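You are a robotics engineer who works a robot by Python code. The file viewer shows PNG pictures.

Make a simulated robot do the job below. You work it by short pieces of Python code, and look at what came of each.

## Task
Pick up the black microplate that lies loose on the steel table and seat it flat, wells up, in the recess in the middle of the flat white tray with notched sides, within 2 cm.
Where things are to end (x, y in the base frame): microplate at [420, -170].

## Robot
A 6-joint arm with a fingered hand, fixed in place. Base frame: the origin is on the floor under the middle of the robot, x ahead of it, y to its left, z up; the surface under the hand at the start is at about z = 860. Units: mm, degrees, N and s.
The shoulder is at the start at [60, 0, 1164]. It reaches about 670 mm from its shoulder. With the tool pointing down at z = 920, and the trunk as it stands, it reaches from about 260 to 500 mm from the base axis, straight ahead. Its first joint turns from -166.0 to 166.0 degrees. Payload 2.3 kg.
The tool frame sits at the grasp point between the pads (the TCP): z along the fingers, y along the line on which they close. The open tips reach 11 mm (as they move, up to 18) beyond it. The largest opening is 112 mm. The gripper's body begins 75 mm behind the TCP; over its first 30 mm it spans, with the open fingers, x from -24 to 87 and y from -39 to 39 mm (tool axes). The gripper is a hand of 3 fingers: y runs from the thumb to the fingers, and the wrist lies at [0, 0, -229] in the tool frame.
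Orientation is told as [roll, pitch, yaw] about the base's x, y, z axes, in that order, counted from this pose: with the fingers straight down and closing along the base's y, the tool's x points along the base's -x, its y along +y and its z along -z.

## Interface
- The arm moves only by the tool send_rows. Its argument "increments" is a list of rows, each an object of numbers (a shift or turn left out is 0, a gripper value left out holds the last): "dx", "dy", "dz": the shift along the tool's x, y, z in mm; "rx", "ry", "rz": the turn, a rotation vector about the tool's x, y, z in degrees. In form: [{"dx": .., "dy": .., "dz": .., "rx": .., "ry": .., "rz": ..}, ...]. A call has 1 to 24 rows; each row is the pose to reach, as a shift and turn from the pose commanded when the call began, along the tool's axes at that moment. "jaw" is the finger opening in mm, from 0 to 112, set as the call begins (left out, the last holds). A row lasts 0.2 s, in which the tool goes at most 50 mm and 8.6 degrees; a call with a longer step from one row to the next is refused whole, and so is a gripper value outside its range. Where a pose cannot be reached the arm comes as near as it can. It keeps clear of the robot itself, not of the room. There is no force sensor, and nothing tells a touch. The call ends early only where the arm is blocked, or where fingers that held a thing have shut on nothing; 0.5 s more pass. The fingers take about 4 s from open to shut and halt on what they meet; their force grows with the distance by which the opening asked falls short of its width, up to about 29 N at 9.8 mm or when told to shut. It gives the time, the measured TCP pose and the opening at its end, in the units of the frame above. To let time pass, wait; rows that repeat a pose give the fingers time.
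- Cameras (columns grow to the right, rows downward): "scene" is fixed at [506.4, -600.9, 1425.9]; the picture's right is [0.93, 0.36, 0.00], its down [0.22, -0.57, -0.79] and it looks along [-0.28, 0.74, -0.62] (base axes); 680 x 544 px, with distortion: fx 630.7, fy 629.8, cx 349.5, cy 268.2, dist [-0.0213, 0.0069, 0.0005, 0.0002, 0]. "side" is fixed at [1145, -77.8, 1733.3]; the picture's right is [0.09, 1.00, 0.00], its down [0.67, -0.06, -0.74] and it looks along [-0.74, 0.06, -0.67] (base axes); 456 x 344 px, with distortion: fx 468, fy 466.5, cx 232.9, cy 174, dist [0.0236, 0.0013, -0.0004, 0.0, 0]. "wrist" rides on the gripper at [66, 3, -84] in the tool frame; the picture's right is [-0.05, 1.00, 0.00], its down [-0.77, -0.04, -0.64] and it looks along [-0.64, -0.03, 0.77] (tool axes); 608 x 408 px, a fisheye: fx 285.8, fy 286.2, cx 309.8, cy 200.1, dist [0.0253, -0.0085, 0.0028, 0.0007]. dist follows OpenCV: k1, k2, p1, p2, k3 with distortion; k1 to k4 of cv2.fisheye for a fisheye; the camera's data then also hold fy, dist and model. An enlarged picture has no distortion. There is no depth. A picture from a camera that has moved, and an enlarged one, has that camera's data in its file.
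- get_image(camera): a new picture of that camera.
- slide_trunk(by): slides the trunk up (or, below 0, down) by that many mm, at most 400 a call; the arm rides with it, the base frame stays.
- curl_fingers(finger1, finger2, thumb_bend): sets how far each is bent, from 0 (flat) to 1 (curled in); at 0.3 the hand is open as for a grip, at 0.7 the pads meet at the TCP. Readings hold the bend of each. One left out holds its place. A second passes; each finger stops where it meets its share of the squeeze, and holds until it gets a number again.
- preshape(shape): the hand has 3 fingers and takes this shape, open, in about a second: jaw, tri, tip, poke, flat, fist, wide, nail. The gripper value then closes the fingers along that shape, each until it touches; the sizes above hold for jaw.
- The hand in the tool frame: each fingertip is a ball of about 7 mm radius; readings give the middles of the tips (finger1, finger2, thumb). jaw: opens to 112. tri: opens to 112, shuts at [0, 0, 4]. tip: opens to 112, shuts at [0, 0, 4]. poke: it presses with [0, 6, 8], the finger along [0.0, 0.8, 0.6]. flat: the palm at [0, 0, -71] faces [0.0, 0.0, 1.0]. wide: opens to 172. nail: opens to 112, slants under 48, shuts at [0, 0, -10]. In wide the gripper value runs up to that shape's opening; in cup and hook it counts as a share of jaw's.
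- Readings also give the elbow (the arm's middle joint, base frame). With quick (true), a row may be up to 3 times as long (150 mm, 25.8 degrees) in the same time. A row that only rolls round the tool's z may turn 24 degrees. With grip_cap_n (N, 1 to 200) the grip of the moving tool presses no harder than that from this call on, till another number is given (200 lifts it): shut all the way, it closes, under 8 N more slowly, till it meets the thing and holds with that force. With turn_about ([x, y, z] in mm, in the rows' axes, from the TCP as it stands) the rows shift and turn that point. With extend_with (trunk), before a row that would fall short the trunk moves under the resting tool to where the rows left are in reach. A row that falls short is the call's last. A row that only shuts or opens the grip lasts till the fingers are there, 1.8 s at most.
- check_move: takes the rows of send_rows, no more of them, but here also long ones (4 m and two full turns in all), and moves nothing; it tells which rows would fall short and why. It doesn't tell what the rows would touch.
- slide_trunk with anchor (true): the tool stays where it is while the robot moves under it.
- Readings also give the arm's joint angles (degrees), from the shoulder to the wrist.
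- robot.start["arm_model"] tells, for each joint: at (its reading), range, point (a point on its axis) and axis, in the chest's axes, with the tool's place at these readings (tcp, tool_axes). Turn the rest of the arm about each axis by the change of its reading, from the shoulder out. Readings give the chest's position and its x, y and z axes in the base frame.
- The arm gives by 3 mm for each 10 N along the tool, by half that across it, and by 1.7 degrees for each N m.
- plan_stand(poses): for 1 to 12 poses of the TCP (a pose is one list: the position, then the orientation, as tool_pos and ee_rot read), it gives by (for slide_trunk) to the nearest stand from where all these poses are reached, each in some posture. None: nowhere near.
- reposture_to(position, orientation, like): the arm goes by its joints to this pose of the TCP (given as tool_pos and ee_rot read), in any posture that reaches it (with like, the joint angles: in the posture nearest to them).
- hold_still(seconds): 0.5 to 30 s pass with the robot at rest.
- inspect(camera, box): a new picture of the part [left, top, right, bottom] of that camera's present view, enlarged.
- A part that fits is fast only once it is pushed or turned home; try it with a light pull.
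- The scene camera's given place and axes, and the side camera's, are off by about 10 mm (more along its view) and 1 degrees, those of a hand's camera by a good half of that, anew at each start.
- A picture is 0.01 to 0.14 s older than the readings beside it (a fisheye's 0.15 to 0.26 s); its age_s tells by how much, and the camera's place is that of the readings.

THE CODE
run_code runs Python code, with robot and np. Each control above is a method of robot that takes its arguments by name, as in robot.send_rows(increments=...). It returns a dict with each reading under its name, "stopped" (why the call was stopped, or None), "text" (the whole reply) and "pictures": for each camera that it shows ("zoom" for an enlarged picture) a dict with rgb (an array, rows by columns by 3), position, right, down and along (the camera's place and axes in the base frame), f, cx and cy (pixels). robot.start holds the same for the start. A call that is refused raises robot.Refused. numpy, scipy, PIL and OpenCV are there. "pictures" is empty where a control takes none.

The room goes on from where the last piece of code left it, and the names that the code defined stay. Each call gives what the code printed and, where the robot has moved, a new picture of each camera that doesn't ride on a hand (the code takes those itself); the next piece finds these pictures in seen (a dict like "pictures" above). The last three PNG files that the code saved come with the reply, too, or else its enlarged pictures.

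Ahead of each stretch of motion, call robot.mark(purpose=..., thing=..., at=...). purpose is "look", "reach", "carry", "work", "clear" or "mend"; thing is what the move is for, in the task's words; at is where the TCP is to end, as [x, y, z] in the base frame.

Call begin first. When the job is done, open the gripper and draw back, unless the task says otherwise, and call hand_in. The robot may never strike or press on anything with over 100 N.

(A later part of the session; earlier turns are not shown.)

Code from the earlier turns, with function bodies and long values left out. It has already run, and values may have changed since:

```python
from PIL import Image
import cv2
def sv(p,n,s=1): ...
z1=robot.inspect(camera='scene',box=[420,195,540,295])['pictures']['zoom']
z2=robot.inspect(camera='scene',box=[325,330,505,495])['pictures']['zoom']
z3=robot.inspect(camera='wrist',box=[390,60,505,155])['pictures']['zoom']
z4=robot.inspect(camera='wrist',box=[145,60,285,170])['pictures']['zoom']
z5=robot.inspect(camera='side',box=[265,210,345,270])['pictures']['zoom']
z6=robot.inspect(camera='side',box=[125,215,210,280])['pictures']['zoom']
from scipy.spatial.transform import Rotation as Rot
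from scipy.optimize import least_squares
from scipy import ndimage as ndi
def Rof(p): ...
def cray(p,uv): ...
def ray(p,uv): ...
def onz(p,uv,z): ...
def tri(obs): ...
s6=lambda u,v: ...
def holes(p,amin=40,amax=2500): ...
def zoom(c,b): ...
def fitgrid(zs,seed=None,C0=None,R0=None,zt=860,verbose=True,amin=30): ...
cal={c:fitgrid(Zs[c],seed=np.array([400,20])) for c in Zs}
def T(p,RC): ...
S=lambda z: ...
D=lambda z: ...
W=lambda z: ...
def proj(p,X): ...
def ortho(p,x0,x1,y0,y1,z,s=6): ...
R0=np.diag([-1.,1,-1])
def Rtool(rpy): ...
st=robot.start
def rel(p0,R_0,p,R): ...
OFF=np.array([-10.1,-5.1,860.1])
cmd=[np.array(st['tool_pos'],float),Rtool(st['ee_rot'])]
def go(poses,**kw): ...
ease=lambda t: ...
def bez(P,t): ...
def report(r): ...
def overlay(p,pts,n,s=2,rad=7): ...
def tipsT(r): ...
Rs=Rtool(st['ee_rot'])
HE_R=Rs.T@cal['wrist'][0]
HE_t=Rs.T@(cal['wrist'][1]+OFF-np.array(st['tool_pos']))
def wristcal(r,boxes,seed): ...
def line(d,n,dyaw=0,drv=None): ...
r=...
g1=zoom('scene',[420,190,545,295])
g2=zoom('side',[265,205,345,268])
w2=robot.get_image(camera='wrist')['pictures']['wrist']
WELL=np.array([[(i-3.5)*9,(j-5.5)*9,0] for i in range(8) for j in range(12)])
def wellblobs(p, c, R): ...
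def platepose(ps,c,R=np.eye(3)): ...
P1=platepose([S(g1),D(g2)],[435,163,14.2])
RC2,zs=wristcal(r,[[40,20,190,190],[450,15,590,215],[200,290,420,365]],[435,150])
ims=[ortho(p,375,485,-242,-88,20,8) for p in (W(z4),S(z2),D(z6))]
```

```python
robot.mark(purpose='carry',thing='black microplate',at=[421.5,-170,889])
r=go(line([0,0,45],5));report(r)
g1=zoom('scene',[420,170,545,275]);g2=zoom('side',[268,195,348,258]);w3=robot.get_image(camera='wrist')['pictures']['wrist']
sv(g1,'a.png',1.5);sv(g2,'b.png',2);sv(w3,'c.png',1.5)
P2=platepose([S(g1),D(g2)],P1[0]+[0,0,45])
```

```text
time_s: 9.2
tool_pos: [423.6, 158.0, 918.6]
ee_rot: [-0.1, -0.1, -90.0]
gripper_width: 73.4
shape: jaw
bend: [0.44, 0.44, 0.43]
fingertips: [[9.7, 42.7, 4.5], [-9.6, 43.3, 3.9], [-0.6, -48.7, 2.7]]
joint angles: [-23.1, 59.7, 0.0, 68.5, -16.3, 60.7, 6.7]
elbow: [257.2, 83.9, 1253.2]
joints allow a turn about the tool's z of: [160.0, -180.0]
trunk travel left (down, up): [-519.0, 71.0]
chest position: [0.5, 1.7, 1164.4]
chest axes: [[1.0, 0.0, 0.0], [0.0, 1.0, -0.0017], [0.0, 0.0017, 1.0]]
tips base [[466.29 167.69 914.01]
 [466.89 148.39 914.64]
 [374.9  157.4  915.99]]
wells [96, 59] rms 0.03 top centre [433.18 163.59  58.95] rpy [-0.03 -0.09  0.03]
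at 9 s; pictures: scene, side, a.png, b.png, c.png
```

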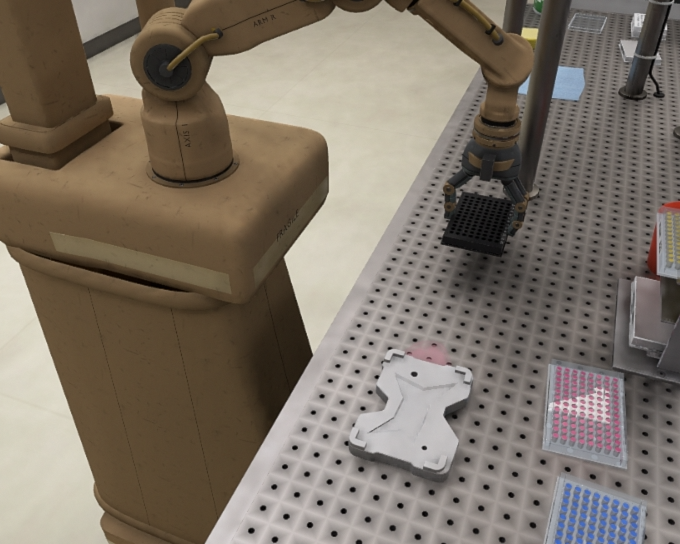

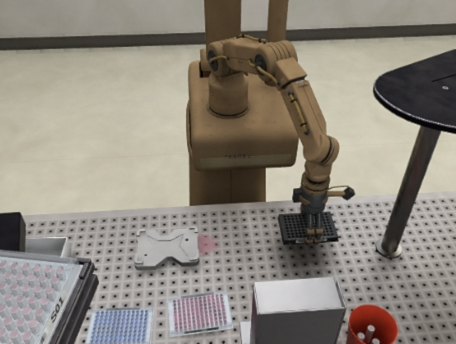

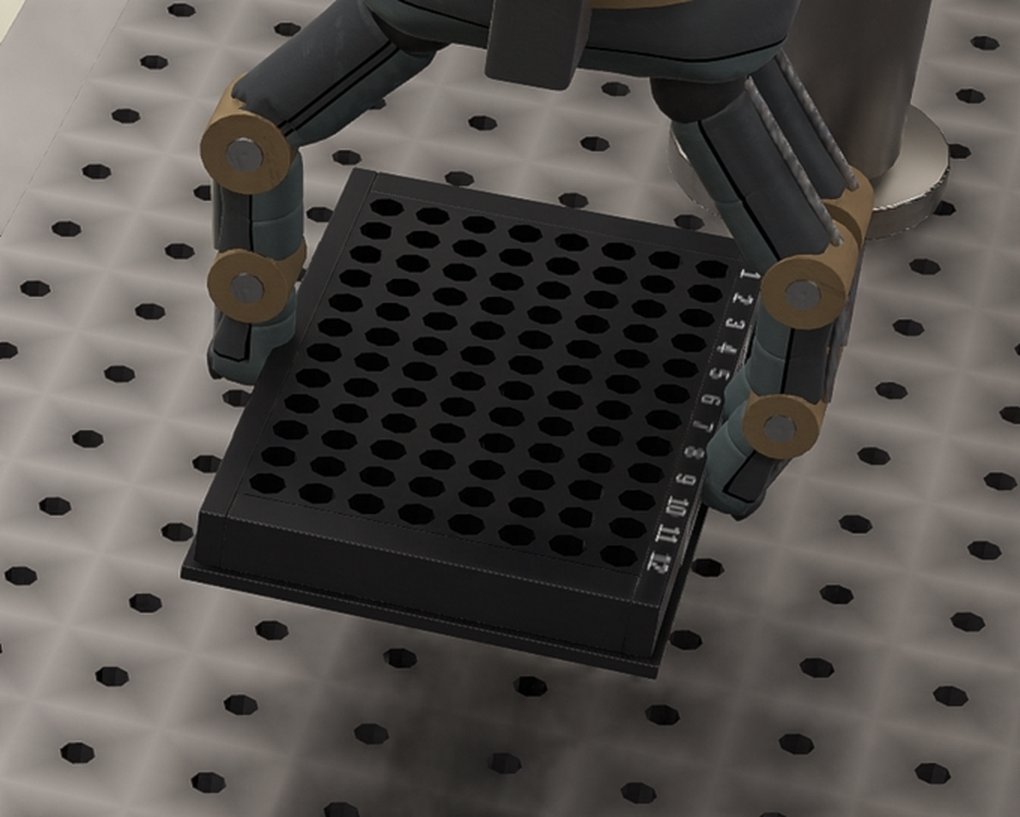

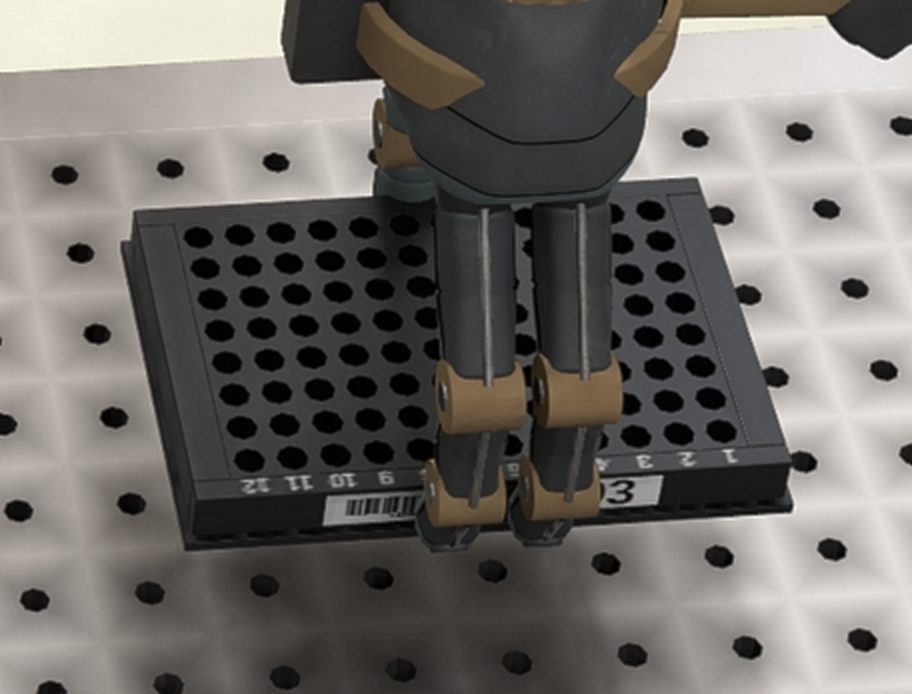

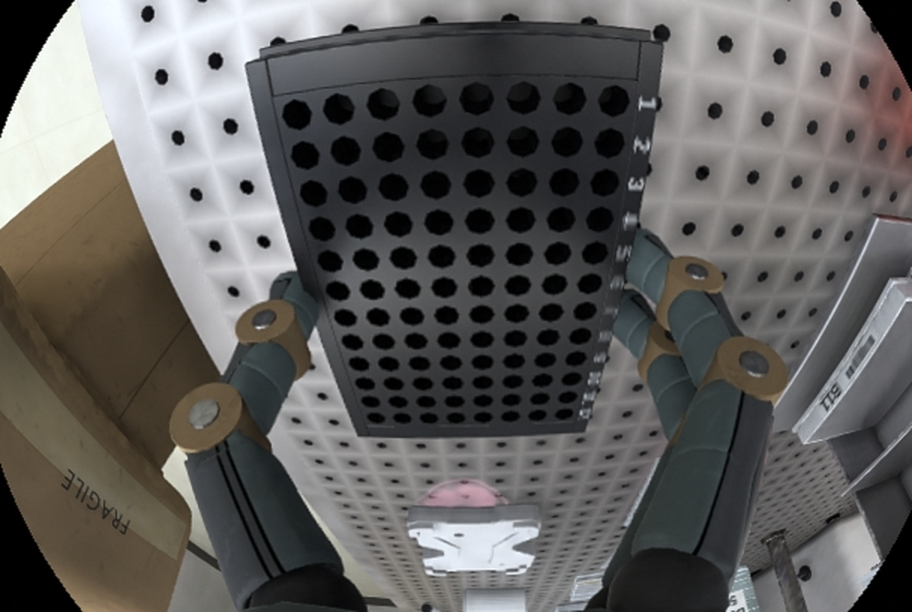

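```python
REC=np.array([430.05,-164.95,16+14.3])
d=REC+[0,0,13]-P2[0];a=cmd[0].copy();b=a+d
N=14
poses=[(bez([a,a+[0,-60,20],b+[0,25,45],b],ease(i/N)),cmd[1]) for i in range(1,N+1)]
stp=np.linalg.norm(np.diff([a]+[p for p,_ in poses],axis=0),axis=1);print(stp)
robot.mark(purpose='carry',thing='black microplate',at=[421.5,-170,889])
r=go(poses);report(r)
g1=zoom('scene',[325,330,505,495]);g2=zoom('side',[125,210,210,278]);w4=robot.get_image(camera='wrist')['pictures']['wrist']
sv(g1,'a.png',2);sv(g2,'b.png',2);sv(w4,'c.png',2)
P3=platepose([S(g1),D(g2)],REC+[0,0,13])
```

```text
[ 2.87  9.16 17.01 26.19 35.29 42.38 45.77 44.61 39.14 30.7  21.34 13.11  7.01  2.29]
time_s: 12.4
tool_pos: [421.4, -171.4, 901.5]
ee_rot: [-0.1, 0.0, -90.0]
gripper_width: 73.3
shape: jaw
bend: [0.44, 0.44, 0.43]
fingertips: [[9.7, 42.7, 4.5], [-9.6, 43.3, 3.9], [-0.6, -48.7, 2.7]]
joint angles: [25.4, 63.3, 0.0, 65.8, -16.0, 59.6, -41.4]
elbow: [256.3, -92.5, 1239.0]
joints allow a turn about the tool's z of: [210.0, -130.0]
trunk travel left (down, up): [-519.0, 71.0]
chest position: [0.2, 0.2, 1163.8]
chest axes: [[1.0, 0.0, 0.0001], [0.0, 1.0, -0.0005], [-0.0001, 0.0005, 1.0]]
tips base [[ 464.09 -161.7   896.93]
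 [ 464.69 -181.    897.52]
 [ 372.7  -172.    898.89]]
wells [86, 60] rms 0.03 top centre [ 429.6  -165.53   42.78] rpy [ 0.03 -0.06  0.01]
at 12 s; pictures: scene, side, a.png, b.png, c.png
```

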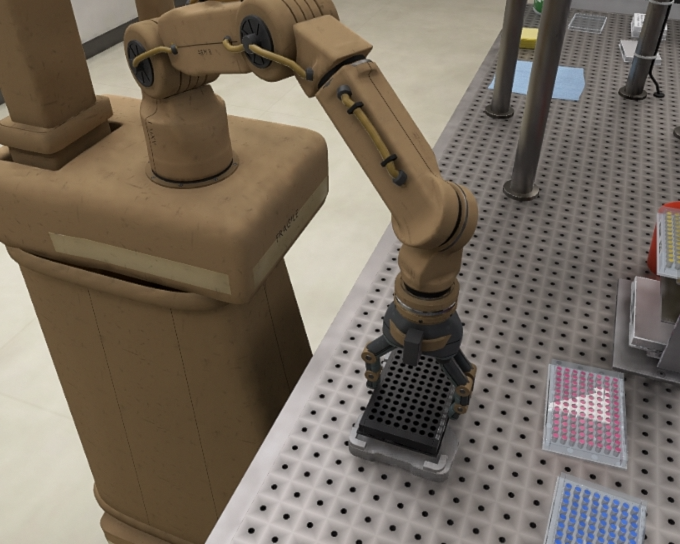

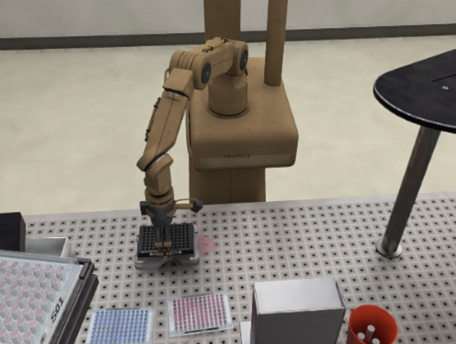

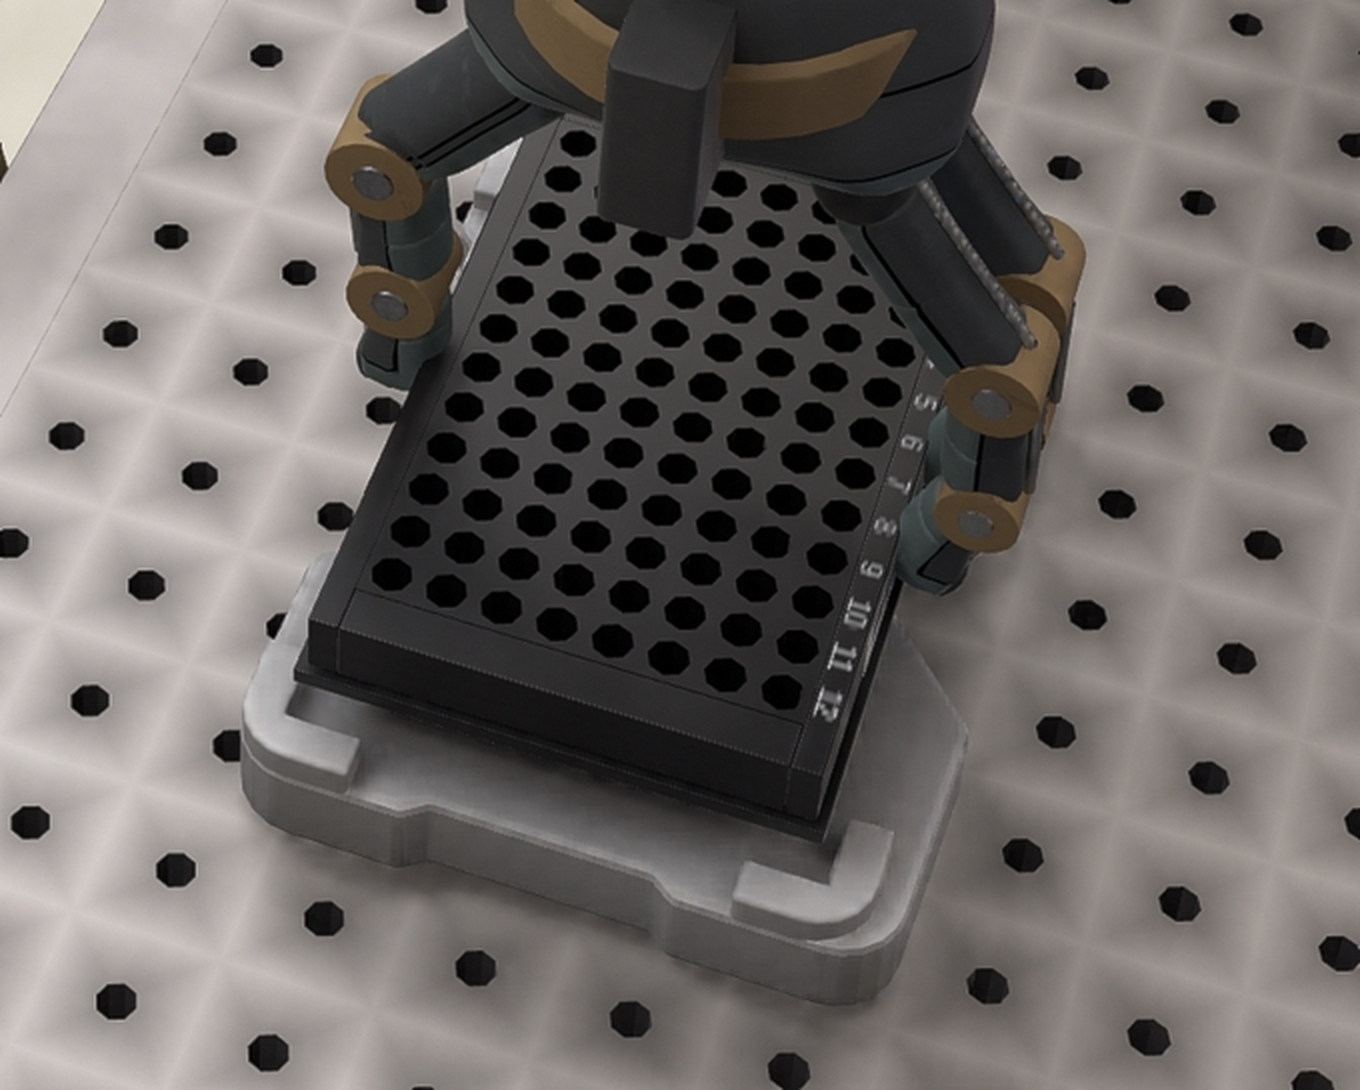

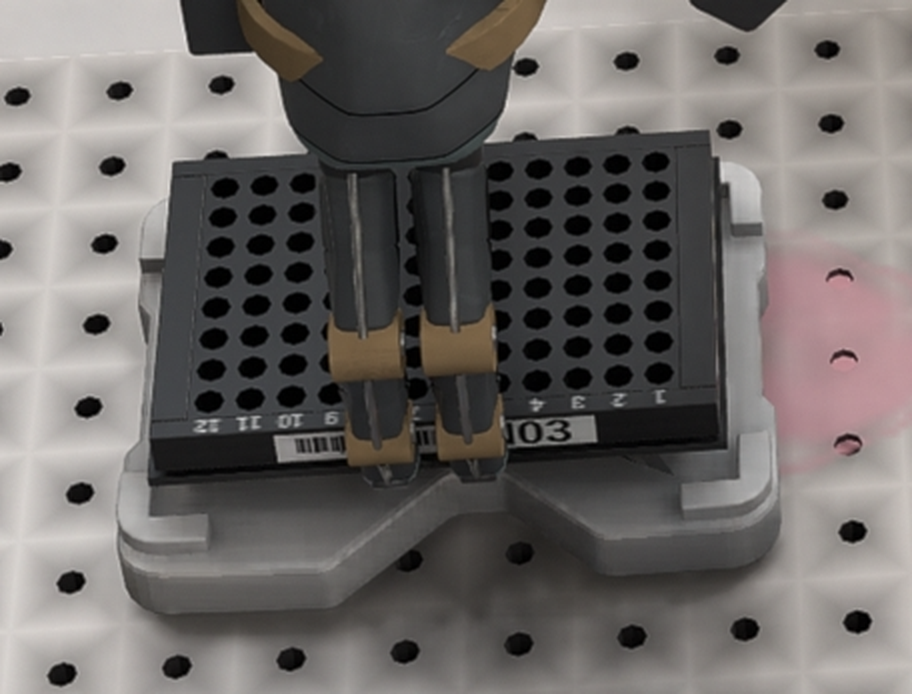

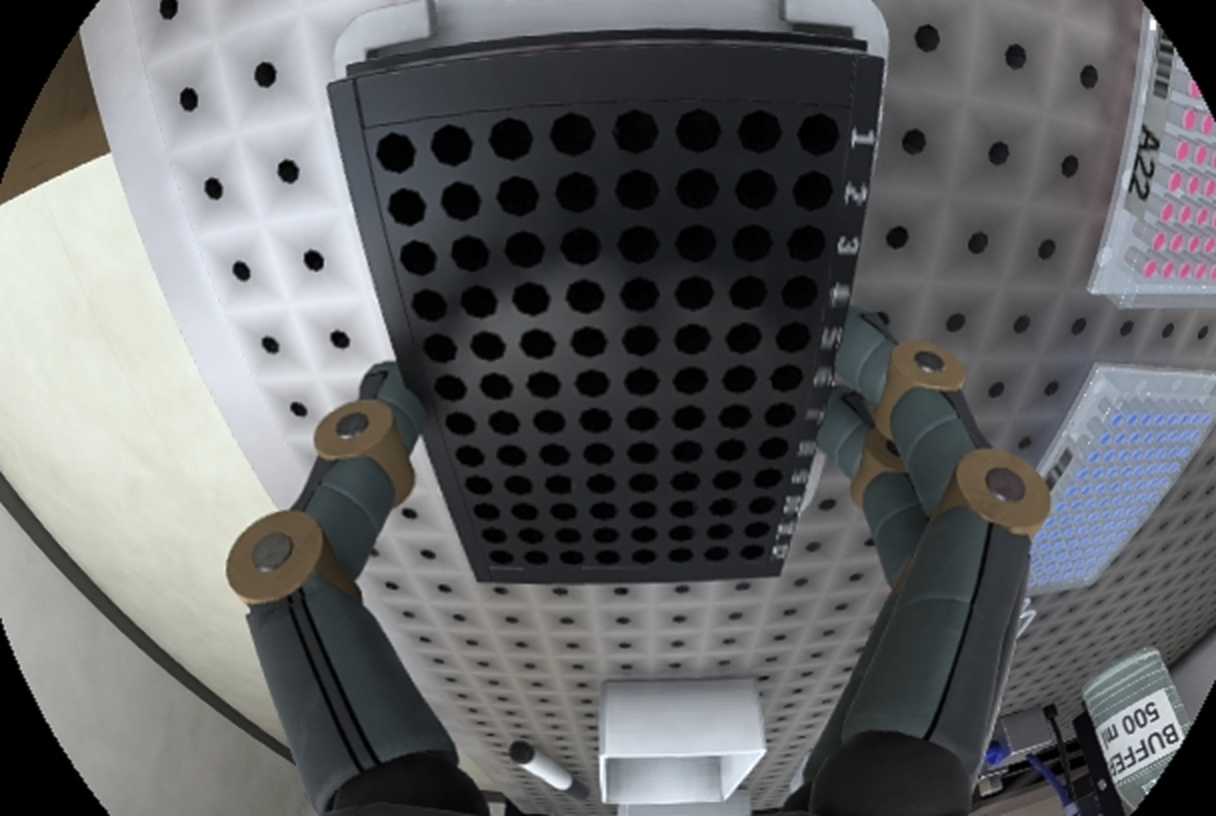

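```python
d=REC-P3[0]+[0,0,-0.5];a=cmd[0].copy()
poses=[(a+d*np.array([fx,fx,fz]),cmd[1]) for fx,fz in ((.6,.15),(1,.4),(1,.65),(1,.85),(1,1))]
r=go(poses);report(r)
g1=zoom('scene',[325,330,505,495]);g2=zoom('side',[125,210,210,278]);w4=robot.get_image(camera='wrist')['pictures']['wrist']
sv(g1,'a.png',2);sv(g2,'b.png',2);sv(w4,'c.png',2)
P4=platepose([S(g1),D(g2)],REC)
```

```text
time_s: 13.9
tool_pos: [420.9, -170.6, 890.3]
ee_rot: [-0.1, -0.1, -90.0]
gripper_width: 73.3
shape: jaw
bend: [0.44, 0.44, 0.43]
fingertips: [[9.7, 42.7, 4.5], [-9.6, 43.3, 3.9], [-0.6, -48.7, 2.7]]
joint angles: [25.3, 65.2, 0.0, 65.5, -15.5, 57.6, -40.7]
elbow: [259.2, -91.1, 1233.5]
joints allow a turn about the tool's z of: [210.0, -130.0]
trunk travel left (down, up): [-519.0, 71.0]
chest position: [0.2, 0.3, 1163.8]
chest axes: [[1.0, 0.0, 0.0001], [0.0, 1.0, -0.0006], [-0.0001, 0.0006, 1.0]]
tips base [[ 463.59 -160.91  885.71]
 [ 464.19 -180.21  886.34]
 [ 372.2  -171.2   887.69]]
wells [82, 60] rms 0.06 top centre [ 429.3  -165.01   30.35] rpy [-0.05 -0.01  0.02]
at 14 s; pictures: scene, side, a.png, b.png, c.png
```

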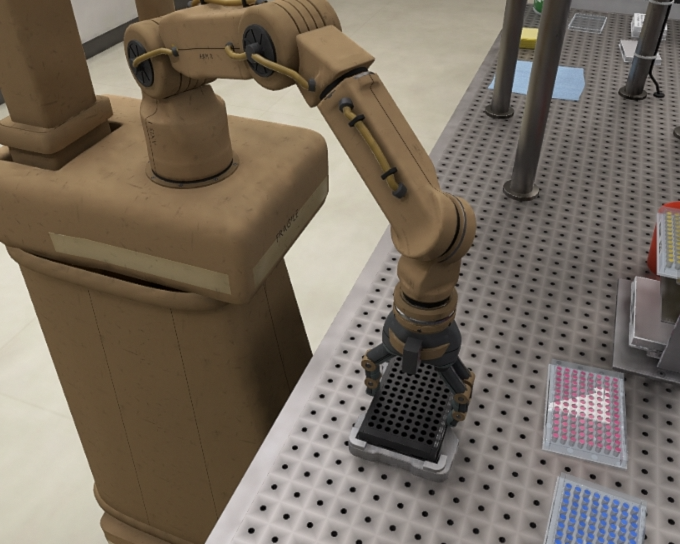

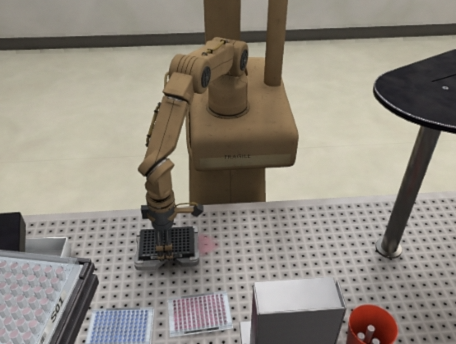

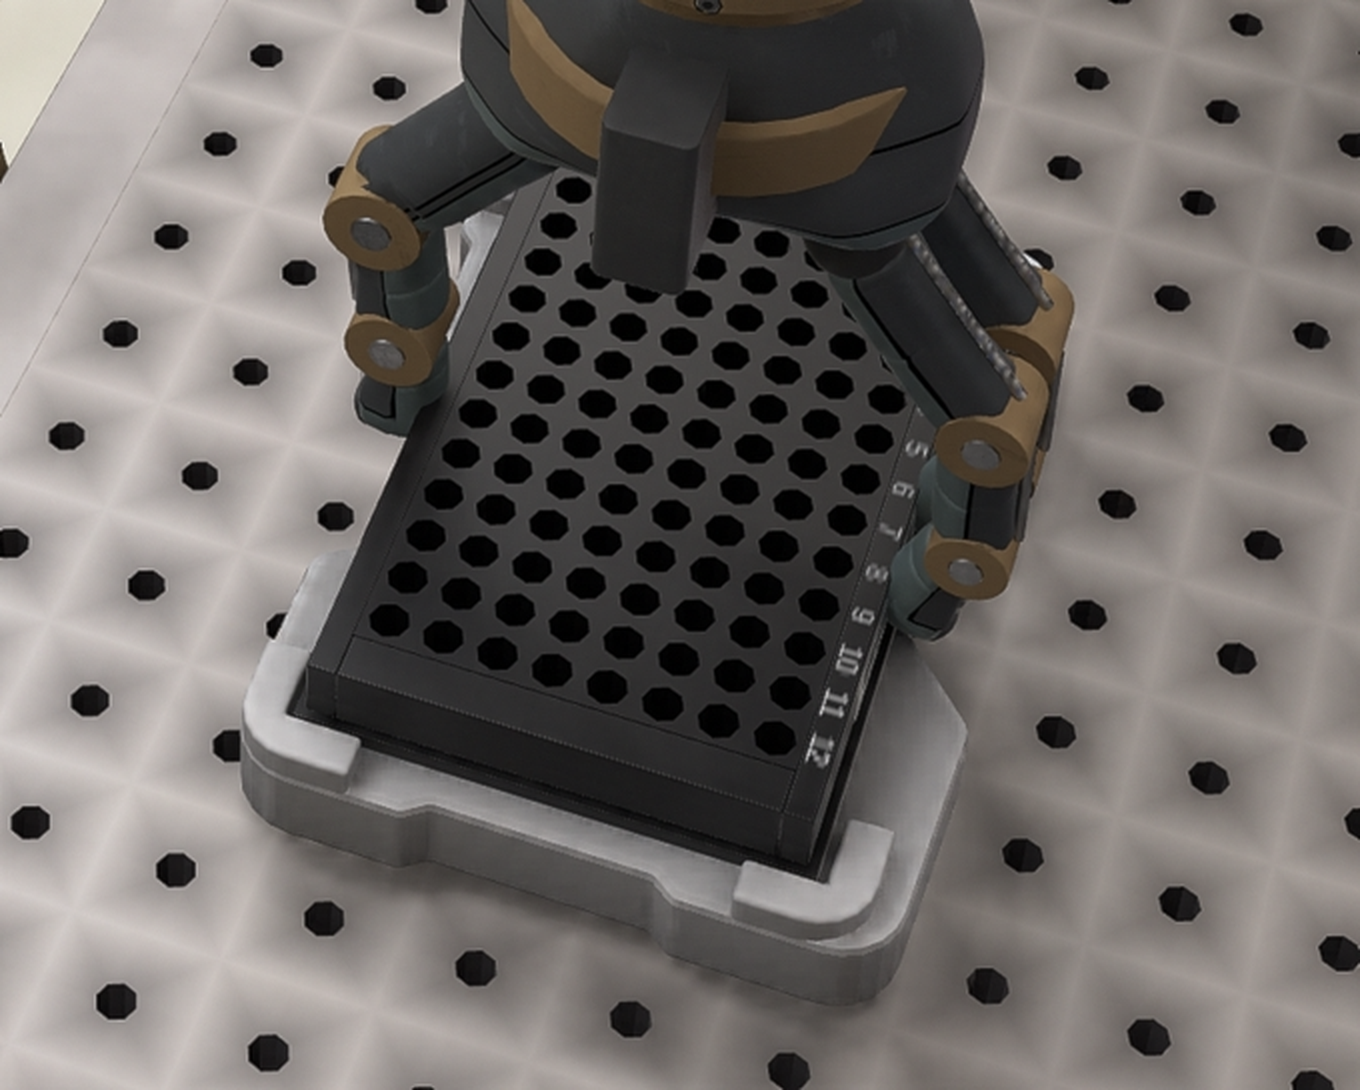

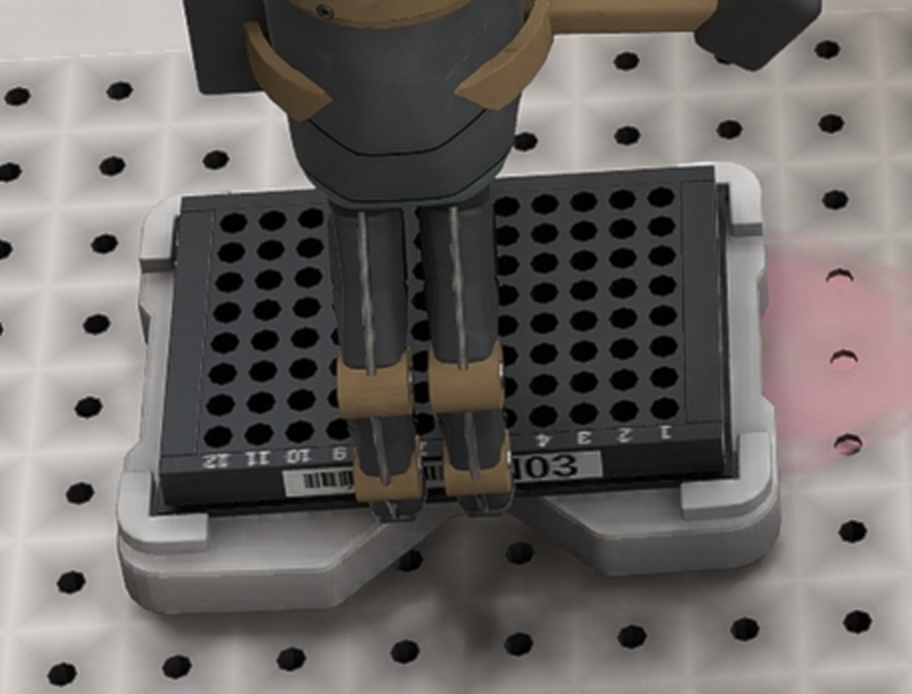

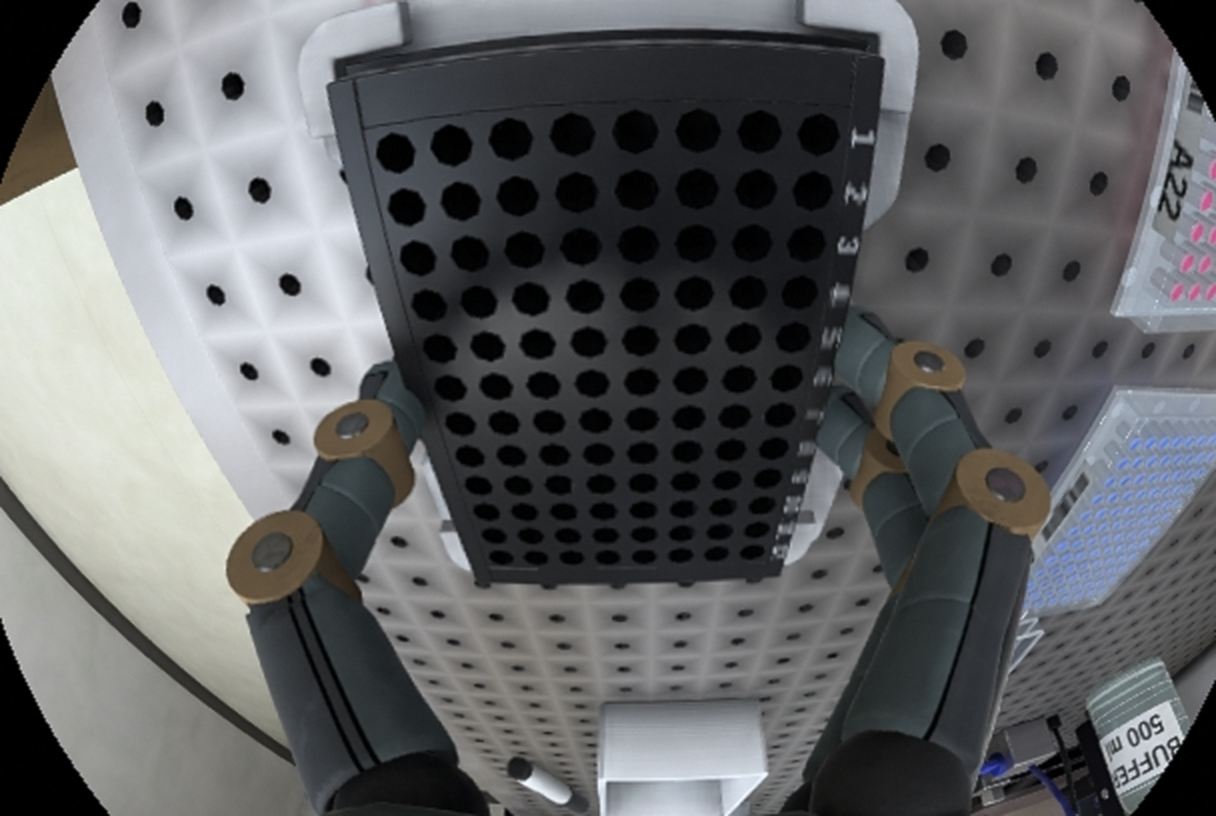

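```python
robot.mark(purpose='clear',thing='black microplate',at=[421,-170,1010])
r=go([(cmd[0],cmd[1])],jaw=102);report(r)
if r['gripper_width']>95:
    r=go(line([0,0,120],7))
g1=zoom('scene',[325,330,505,495]);g2=zoom('side',[125,210,210,278]);w4=robot.get_image(camera='wrist')['pictures']['wrist']
sv(g1,'a.png',2);sv(g2,'b.png',2);sv(w4,'c.png',2)
P5=platepose([S(g1),D(g2)],REC);print('base',P5[0]+OFF)
```

```text
time_s: 15.4
tool_pos: [420.8, -170.6, 890.3]
ee_rot: [-0.1, -0.1, -90.0]
gripper_width: 100.3
shape: jaw
bend: [0.33, 0.33, 0.35]
fingertips: [[8.7, 58.4, 4.6], [-9.6, 57.7, 3.3], [-0.4, -59.0, 3.1]]
joint angles: [25.3, 65.2, 0.0, 65.6, -15.4, 57.6, -40.7]
elbow: [259.2, -91.1, 1233.5]
joints allow a turn about the tool's z of: [210.0, -130.0]
trunk travel left (down, up): [-519.0, 71.0]
chest position: [0.1, 0.2, 1163.8]
chest axes: [[1.0, 0.0, 0.0001], [0.0, 1.0, -0.0006], [-0.0001, 0.0006, 1.0]]
tips base [[ 479.19 -161.91  885.58]
 [ 478.49 -180.21  886.92]
 [ 361.79 -171.01  887.3 ]]
time_s: 17.3
tool_pos: [422.7, -172.0, 1009.8]
ee_rot: [0.0, -0.1, -90.0]
gripper_width: 100.5
shape: jaw
bend: [0.33, 0.33, 0.35]
fingertips: [[8.7, 58.4, 4.6], [-9.6, 57.7, 3.3], [-0.4, -59.0, 3.1]]
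joint angles: [25.4, 49.7, 0.0, 62.4, -23.0, 80.3, -48.4]
elbow: [234.6, -83.3, 1289.8]
joints allow a turn about the tool's z of: [220.0, -120.0]
trunk travel left (down, up): [-519.0, 71.0]
chest position: [0.1, 0.3, 1163.8]
chest axes: [[1.0, 0.0, 0.0002], [0.0, 1.0, -0.0006], [-0.0002, 0.0006, 1.0]]
wells [96, 93] rms 0.01 top centre [ 428.78 -164.99   30.39] rpy [-0.01  0.01  0.  ]
base [ 418.68 -170.09  890.49]
at 17 s; pictures: scene, side, a.png, b.png, c.png
```

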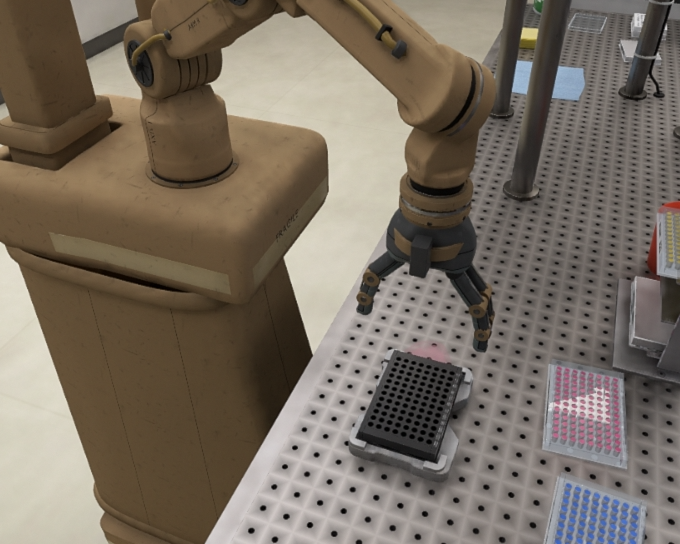

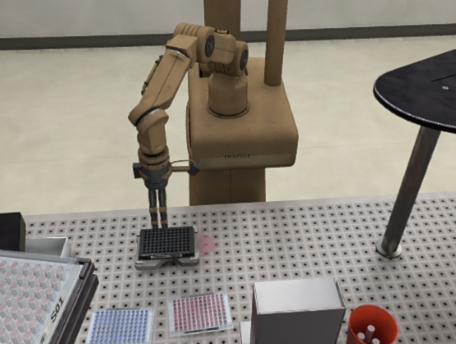

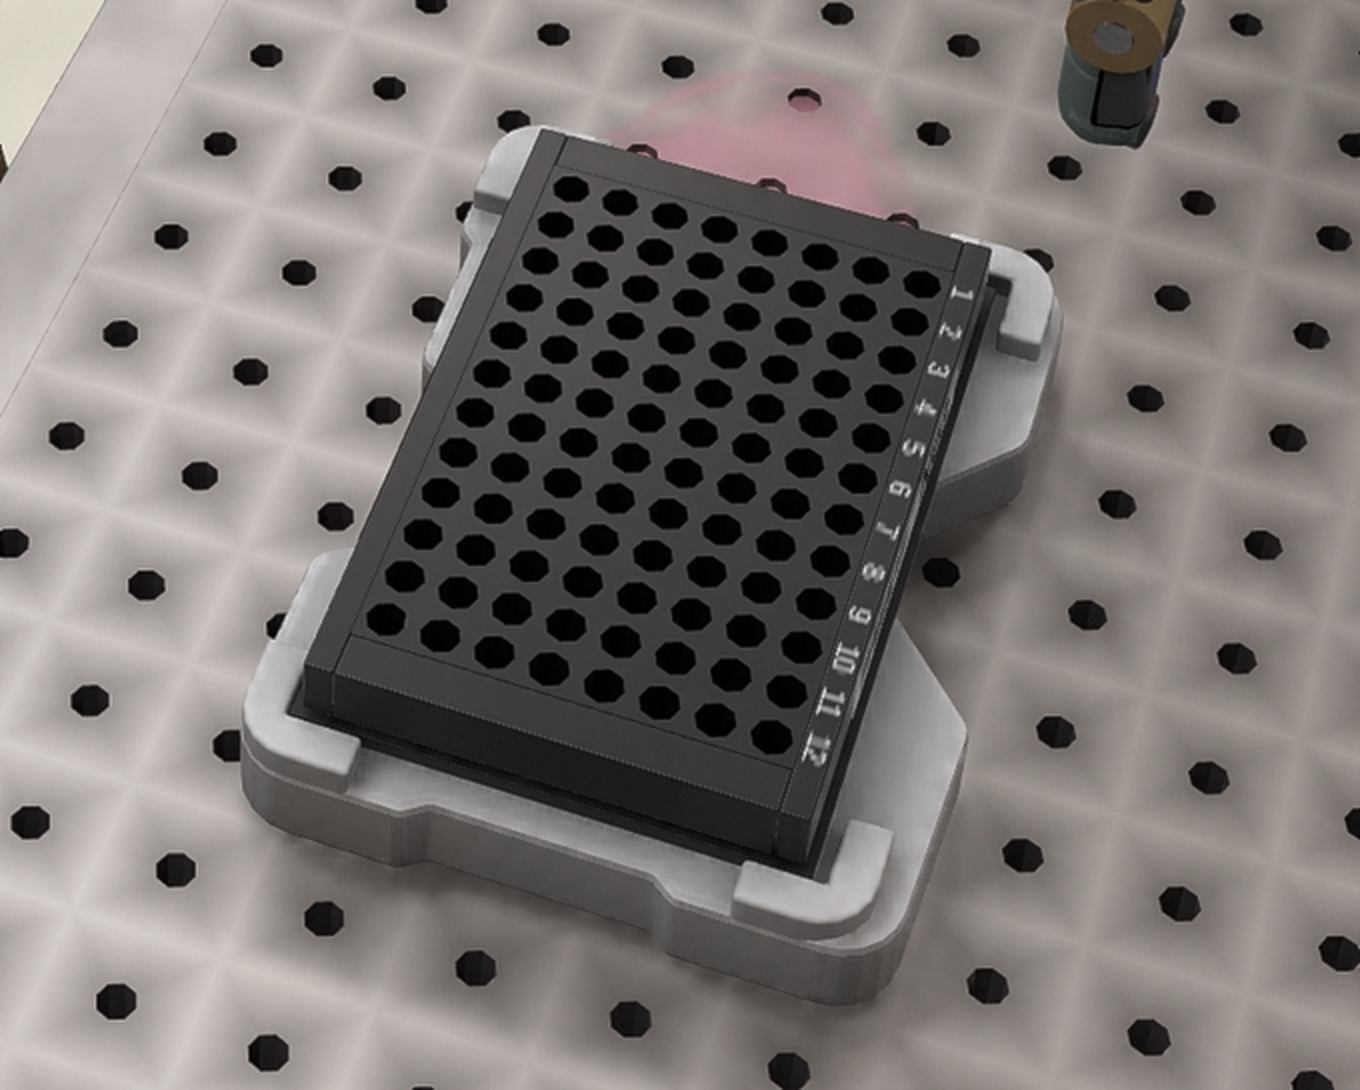

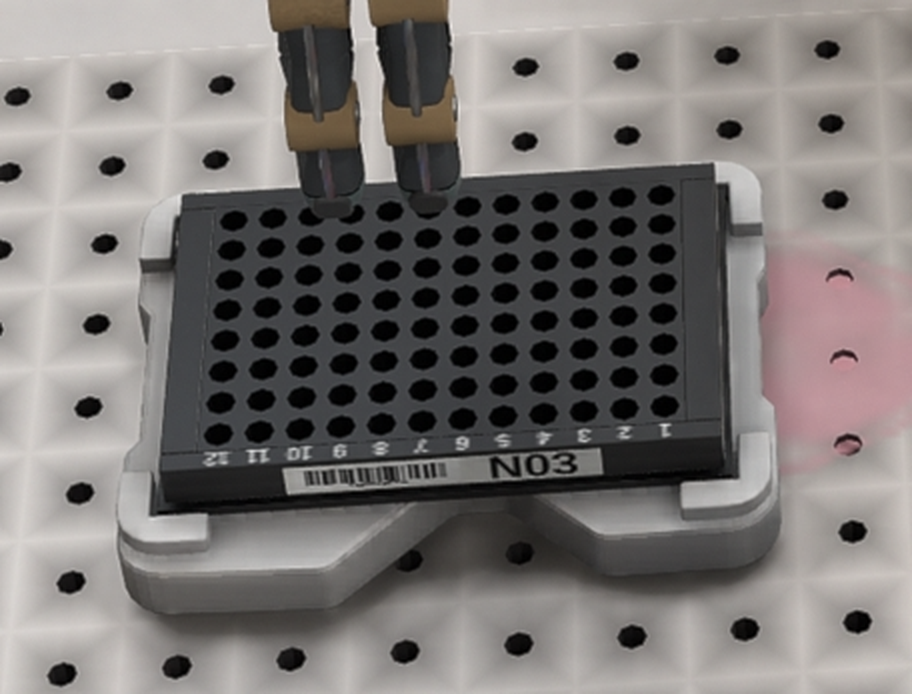

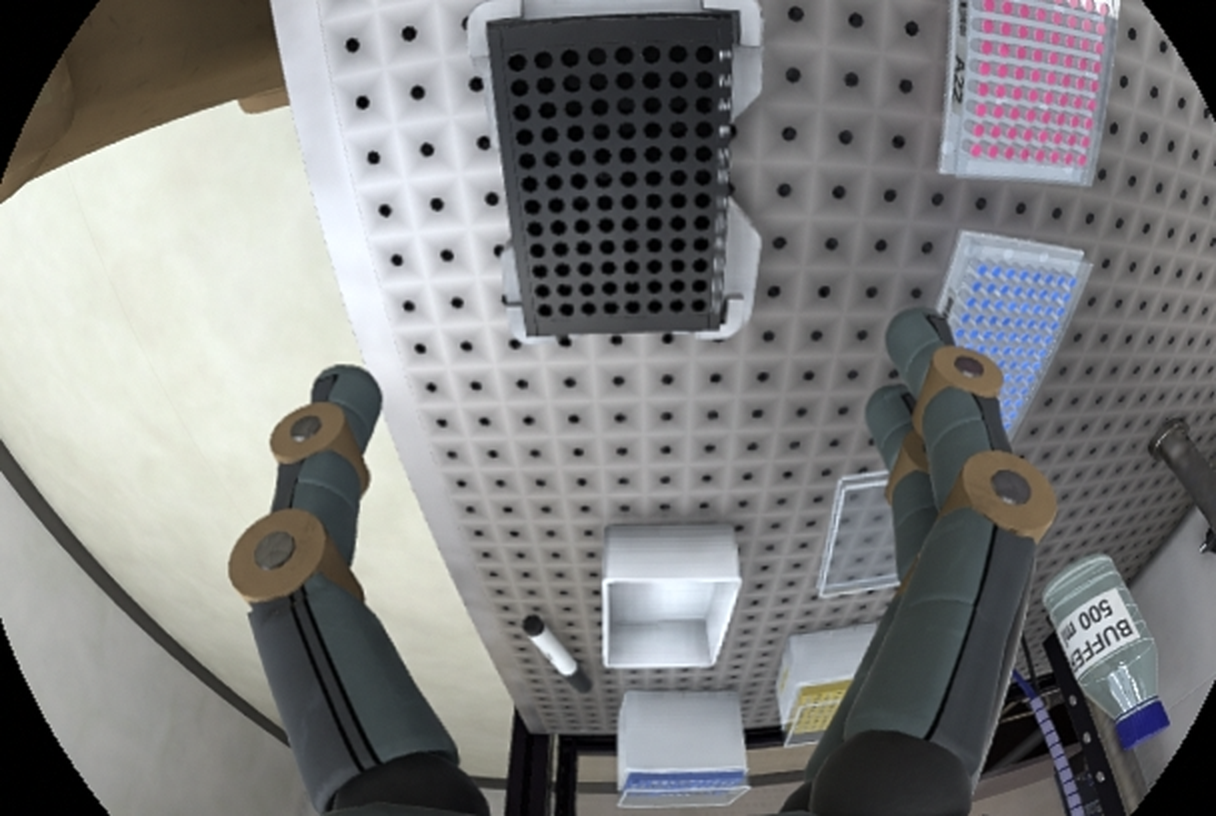

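Request:
hand_in()

```text
Handed in.
```

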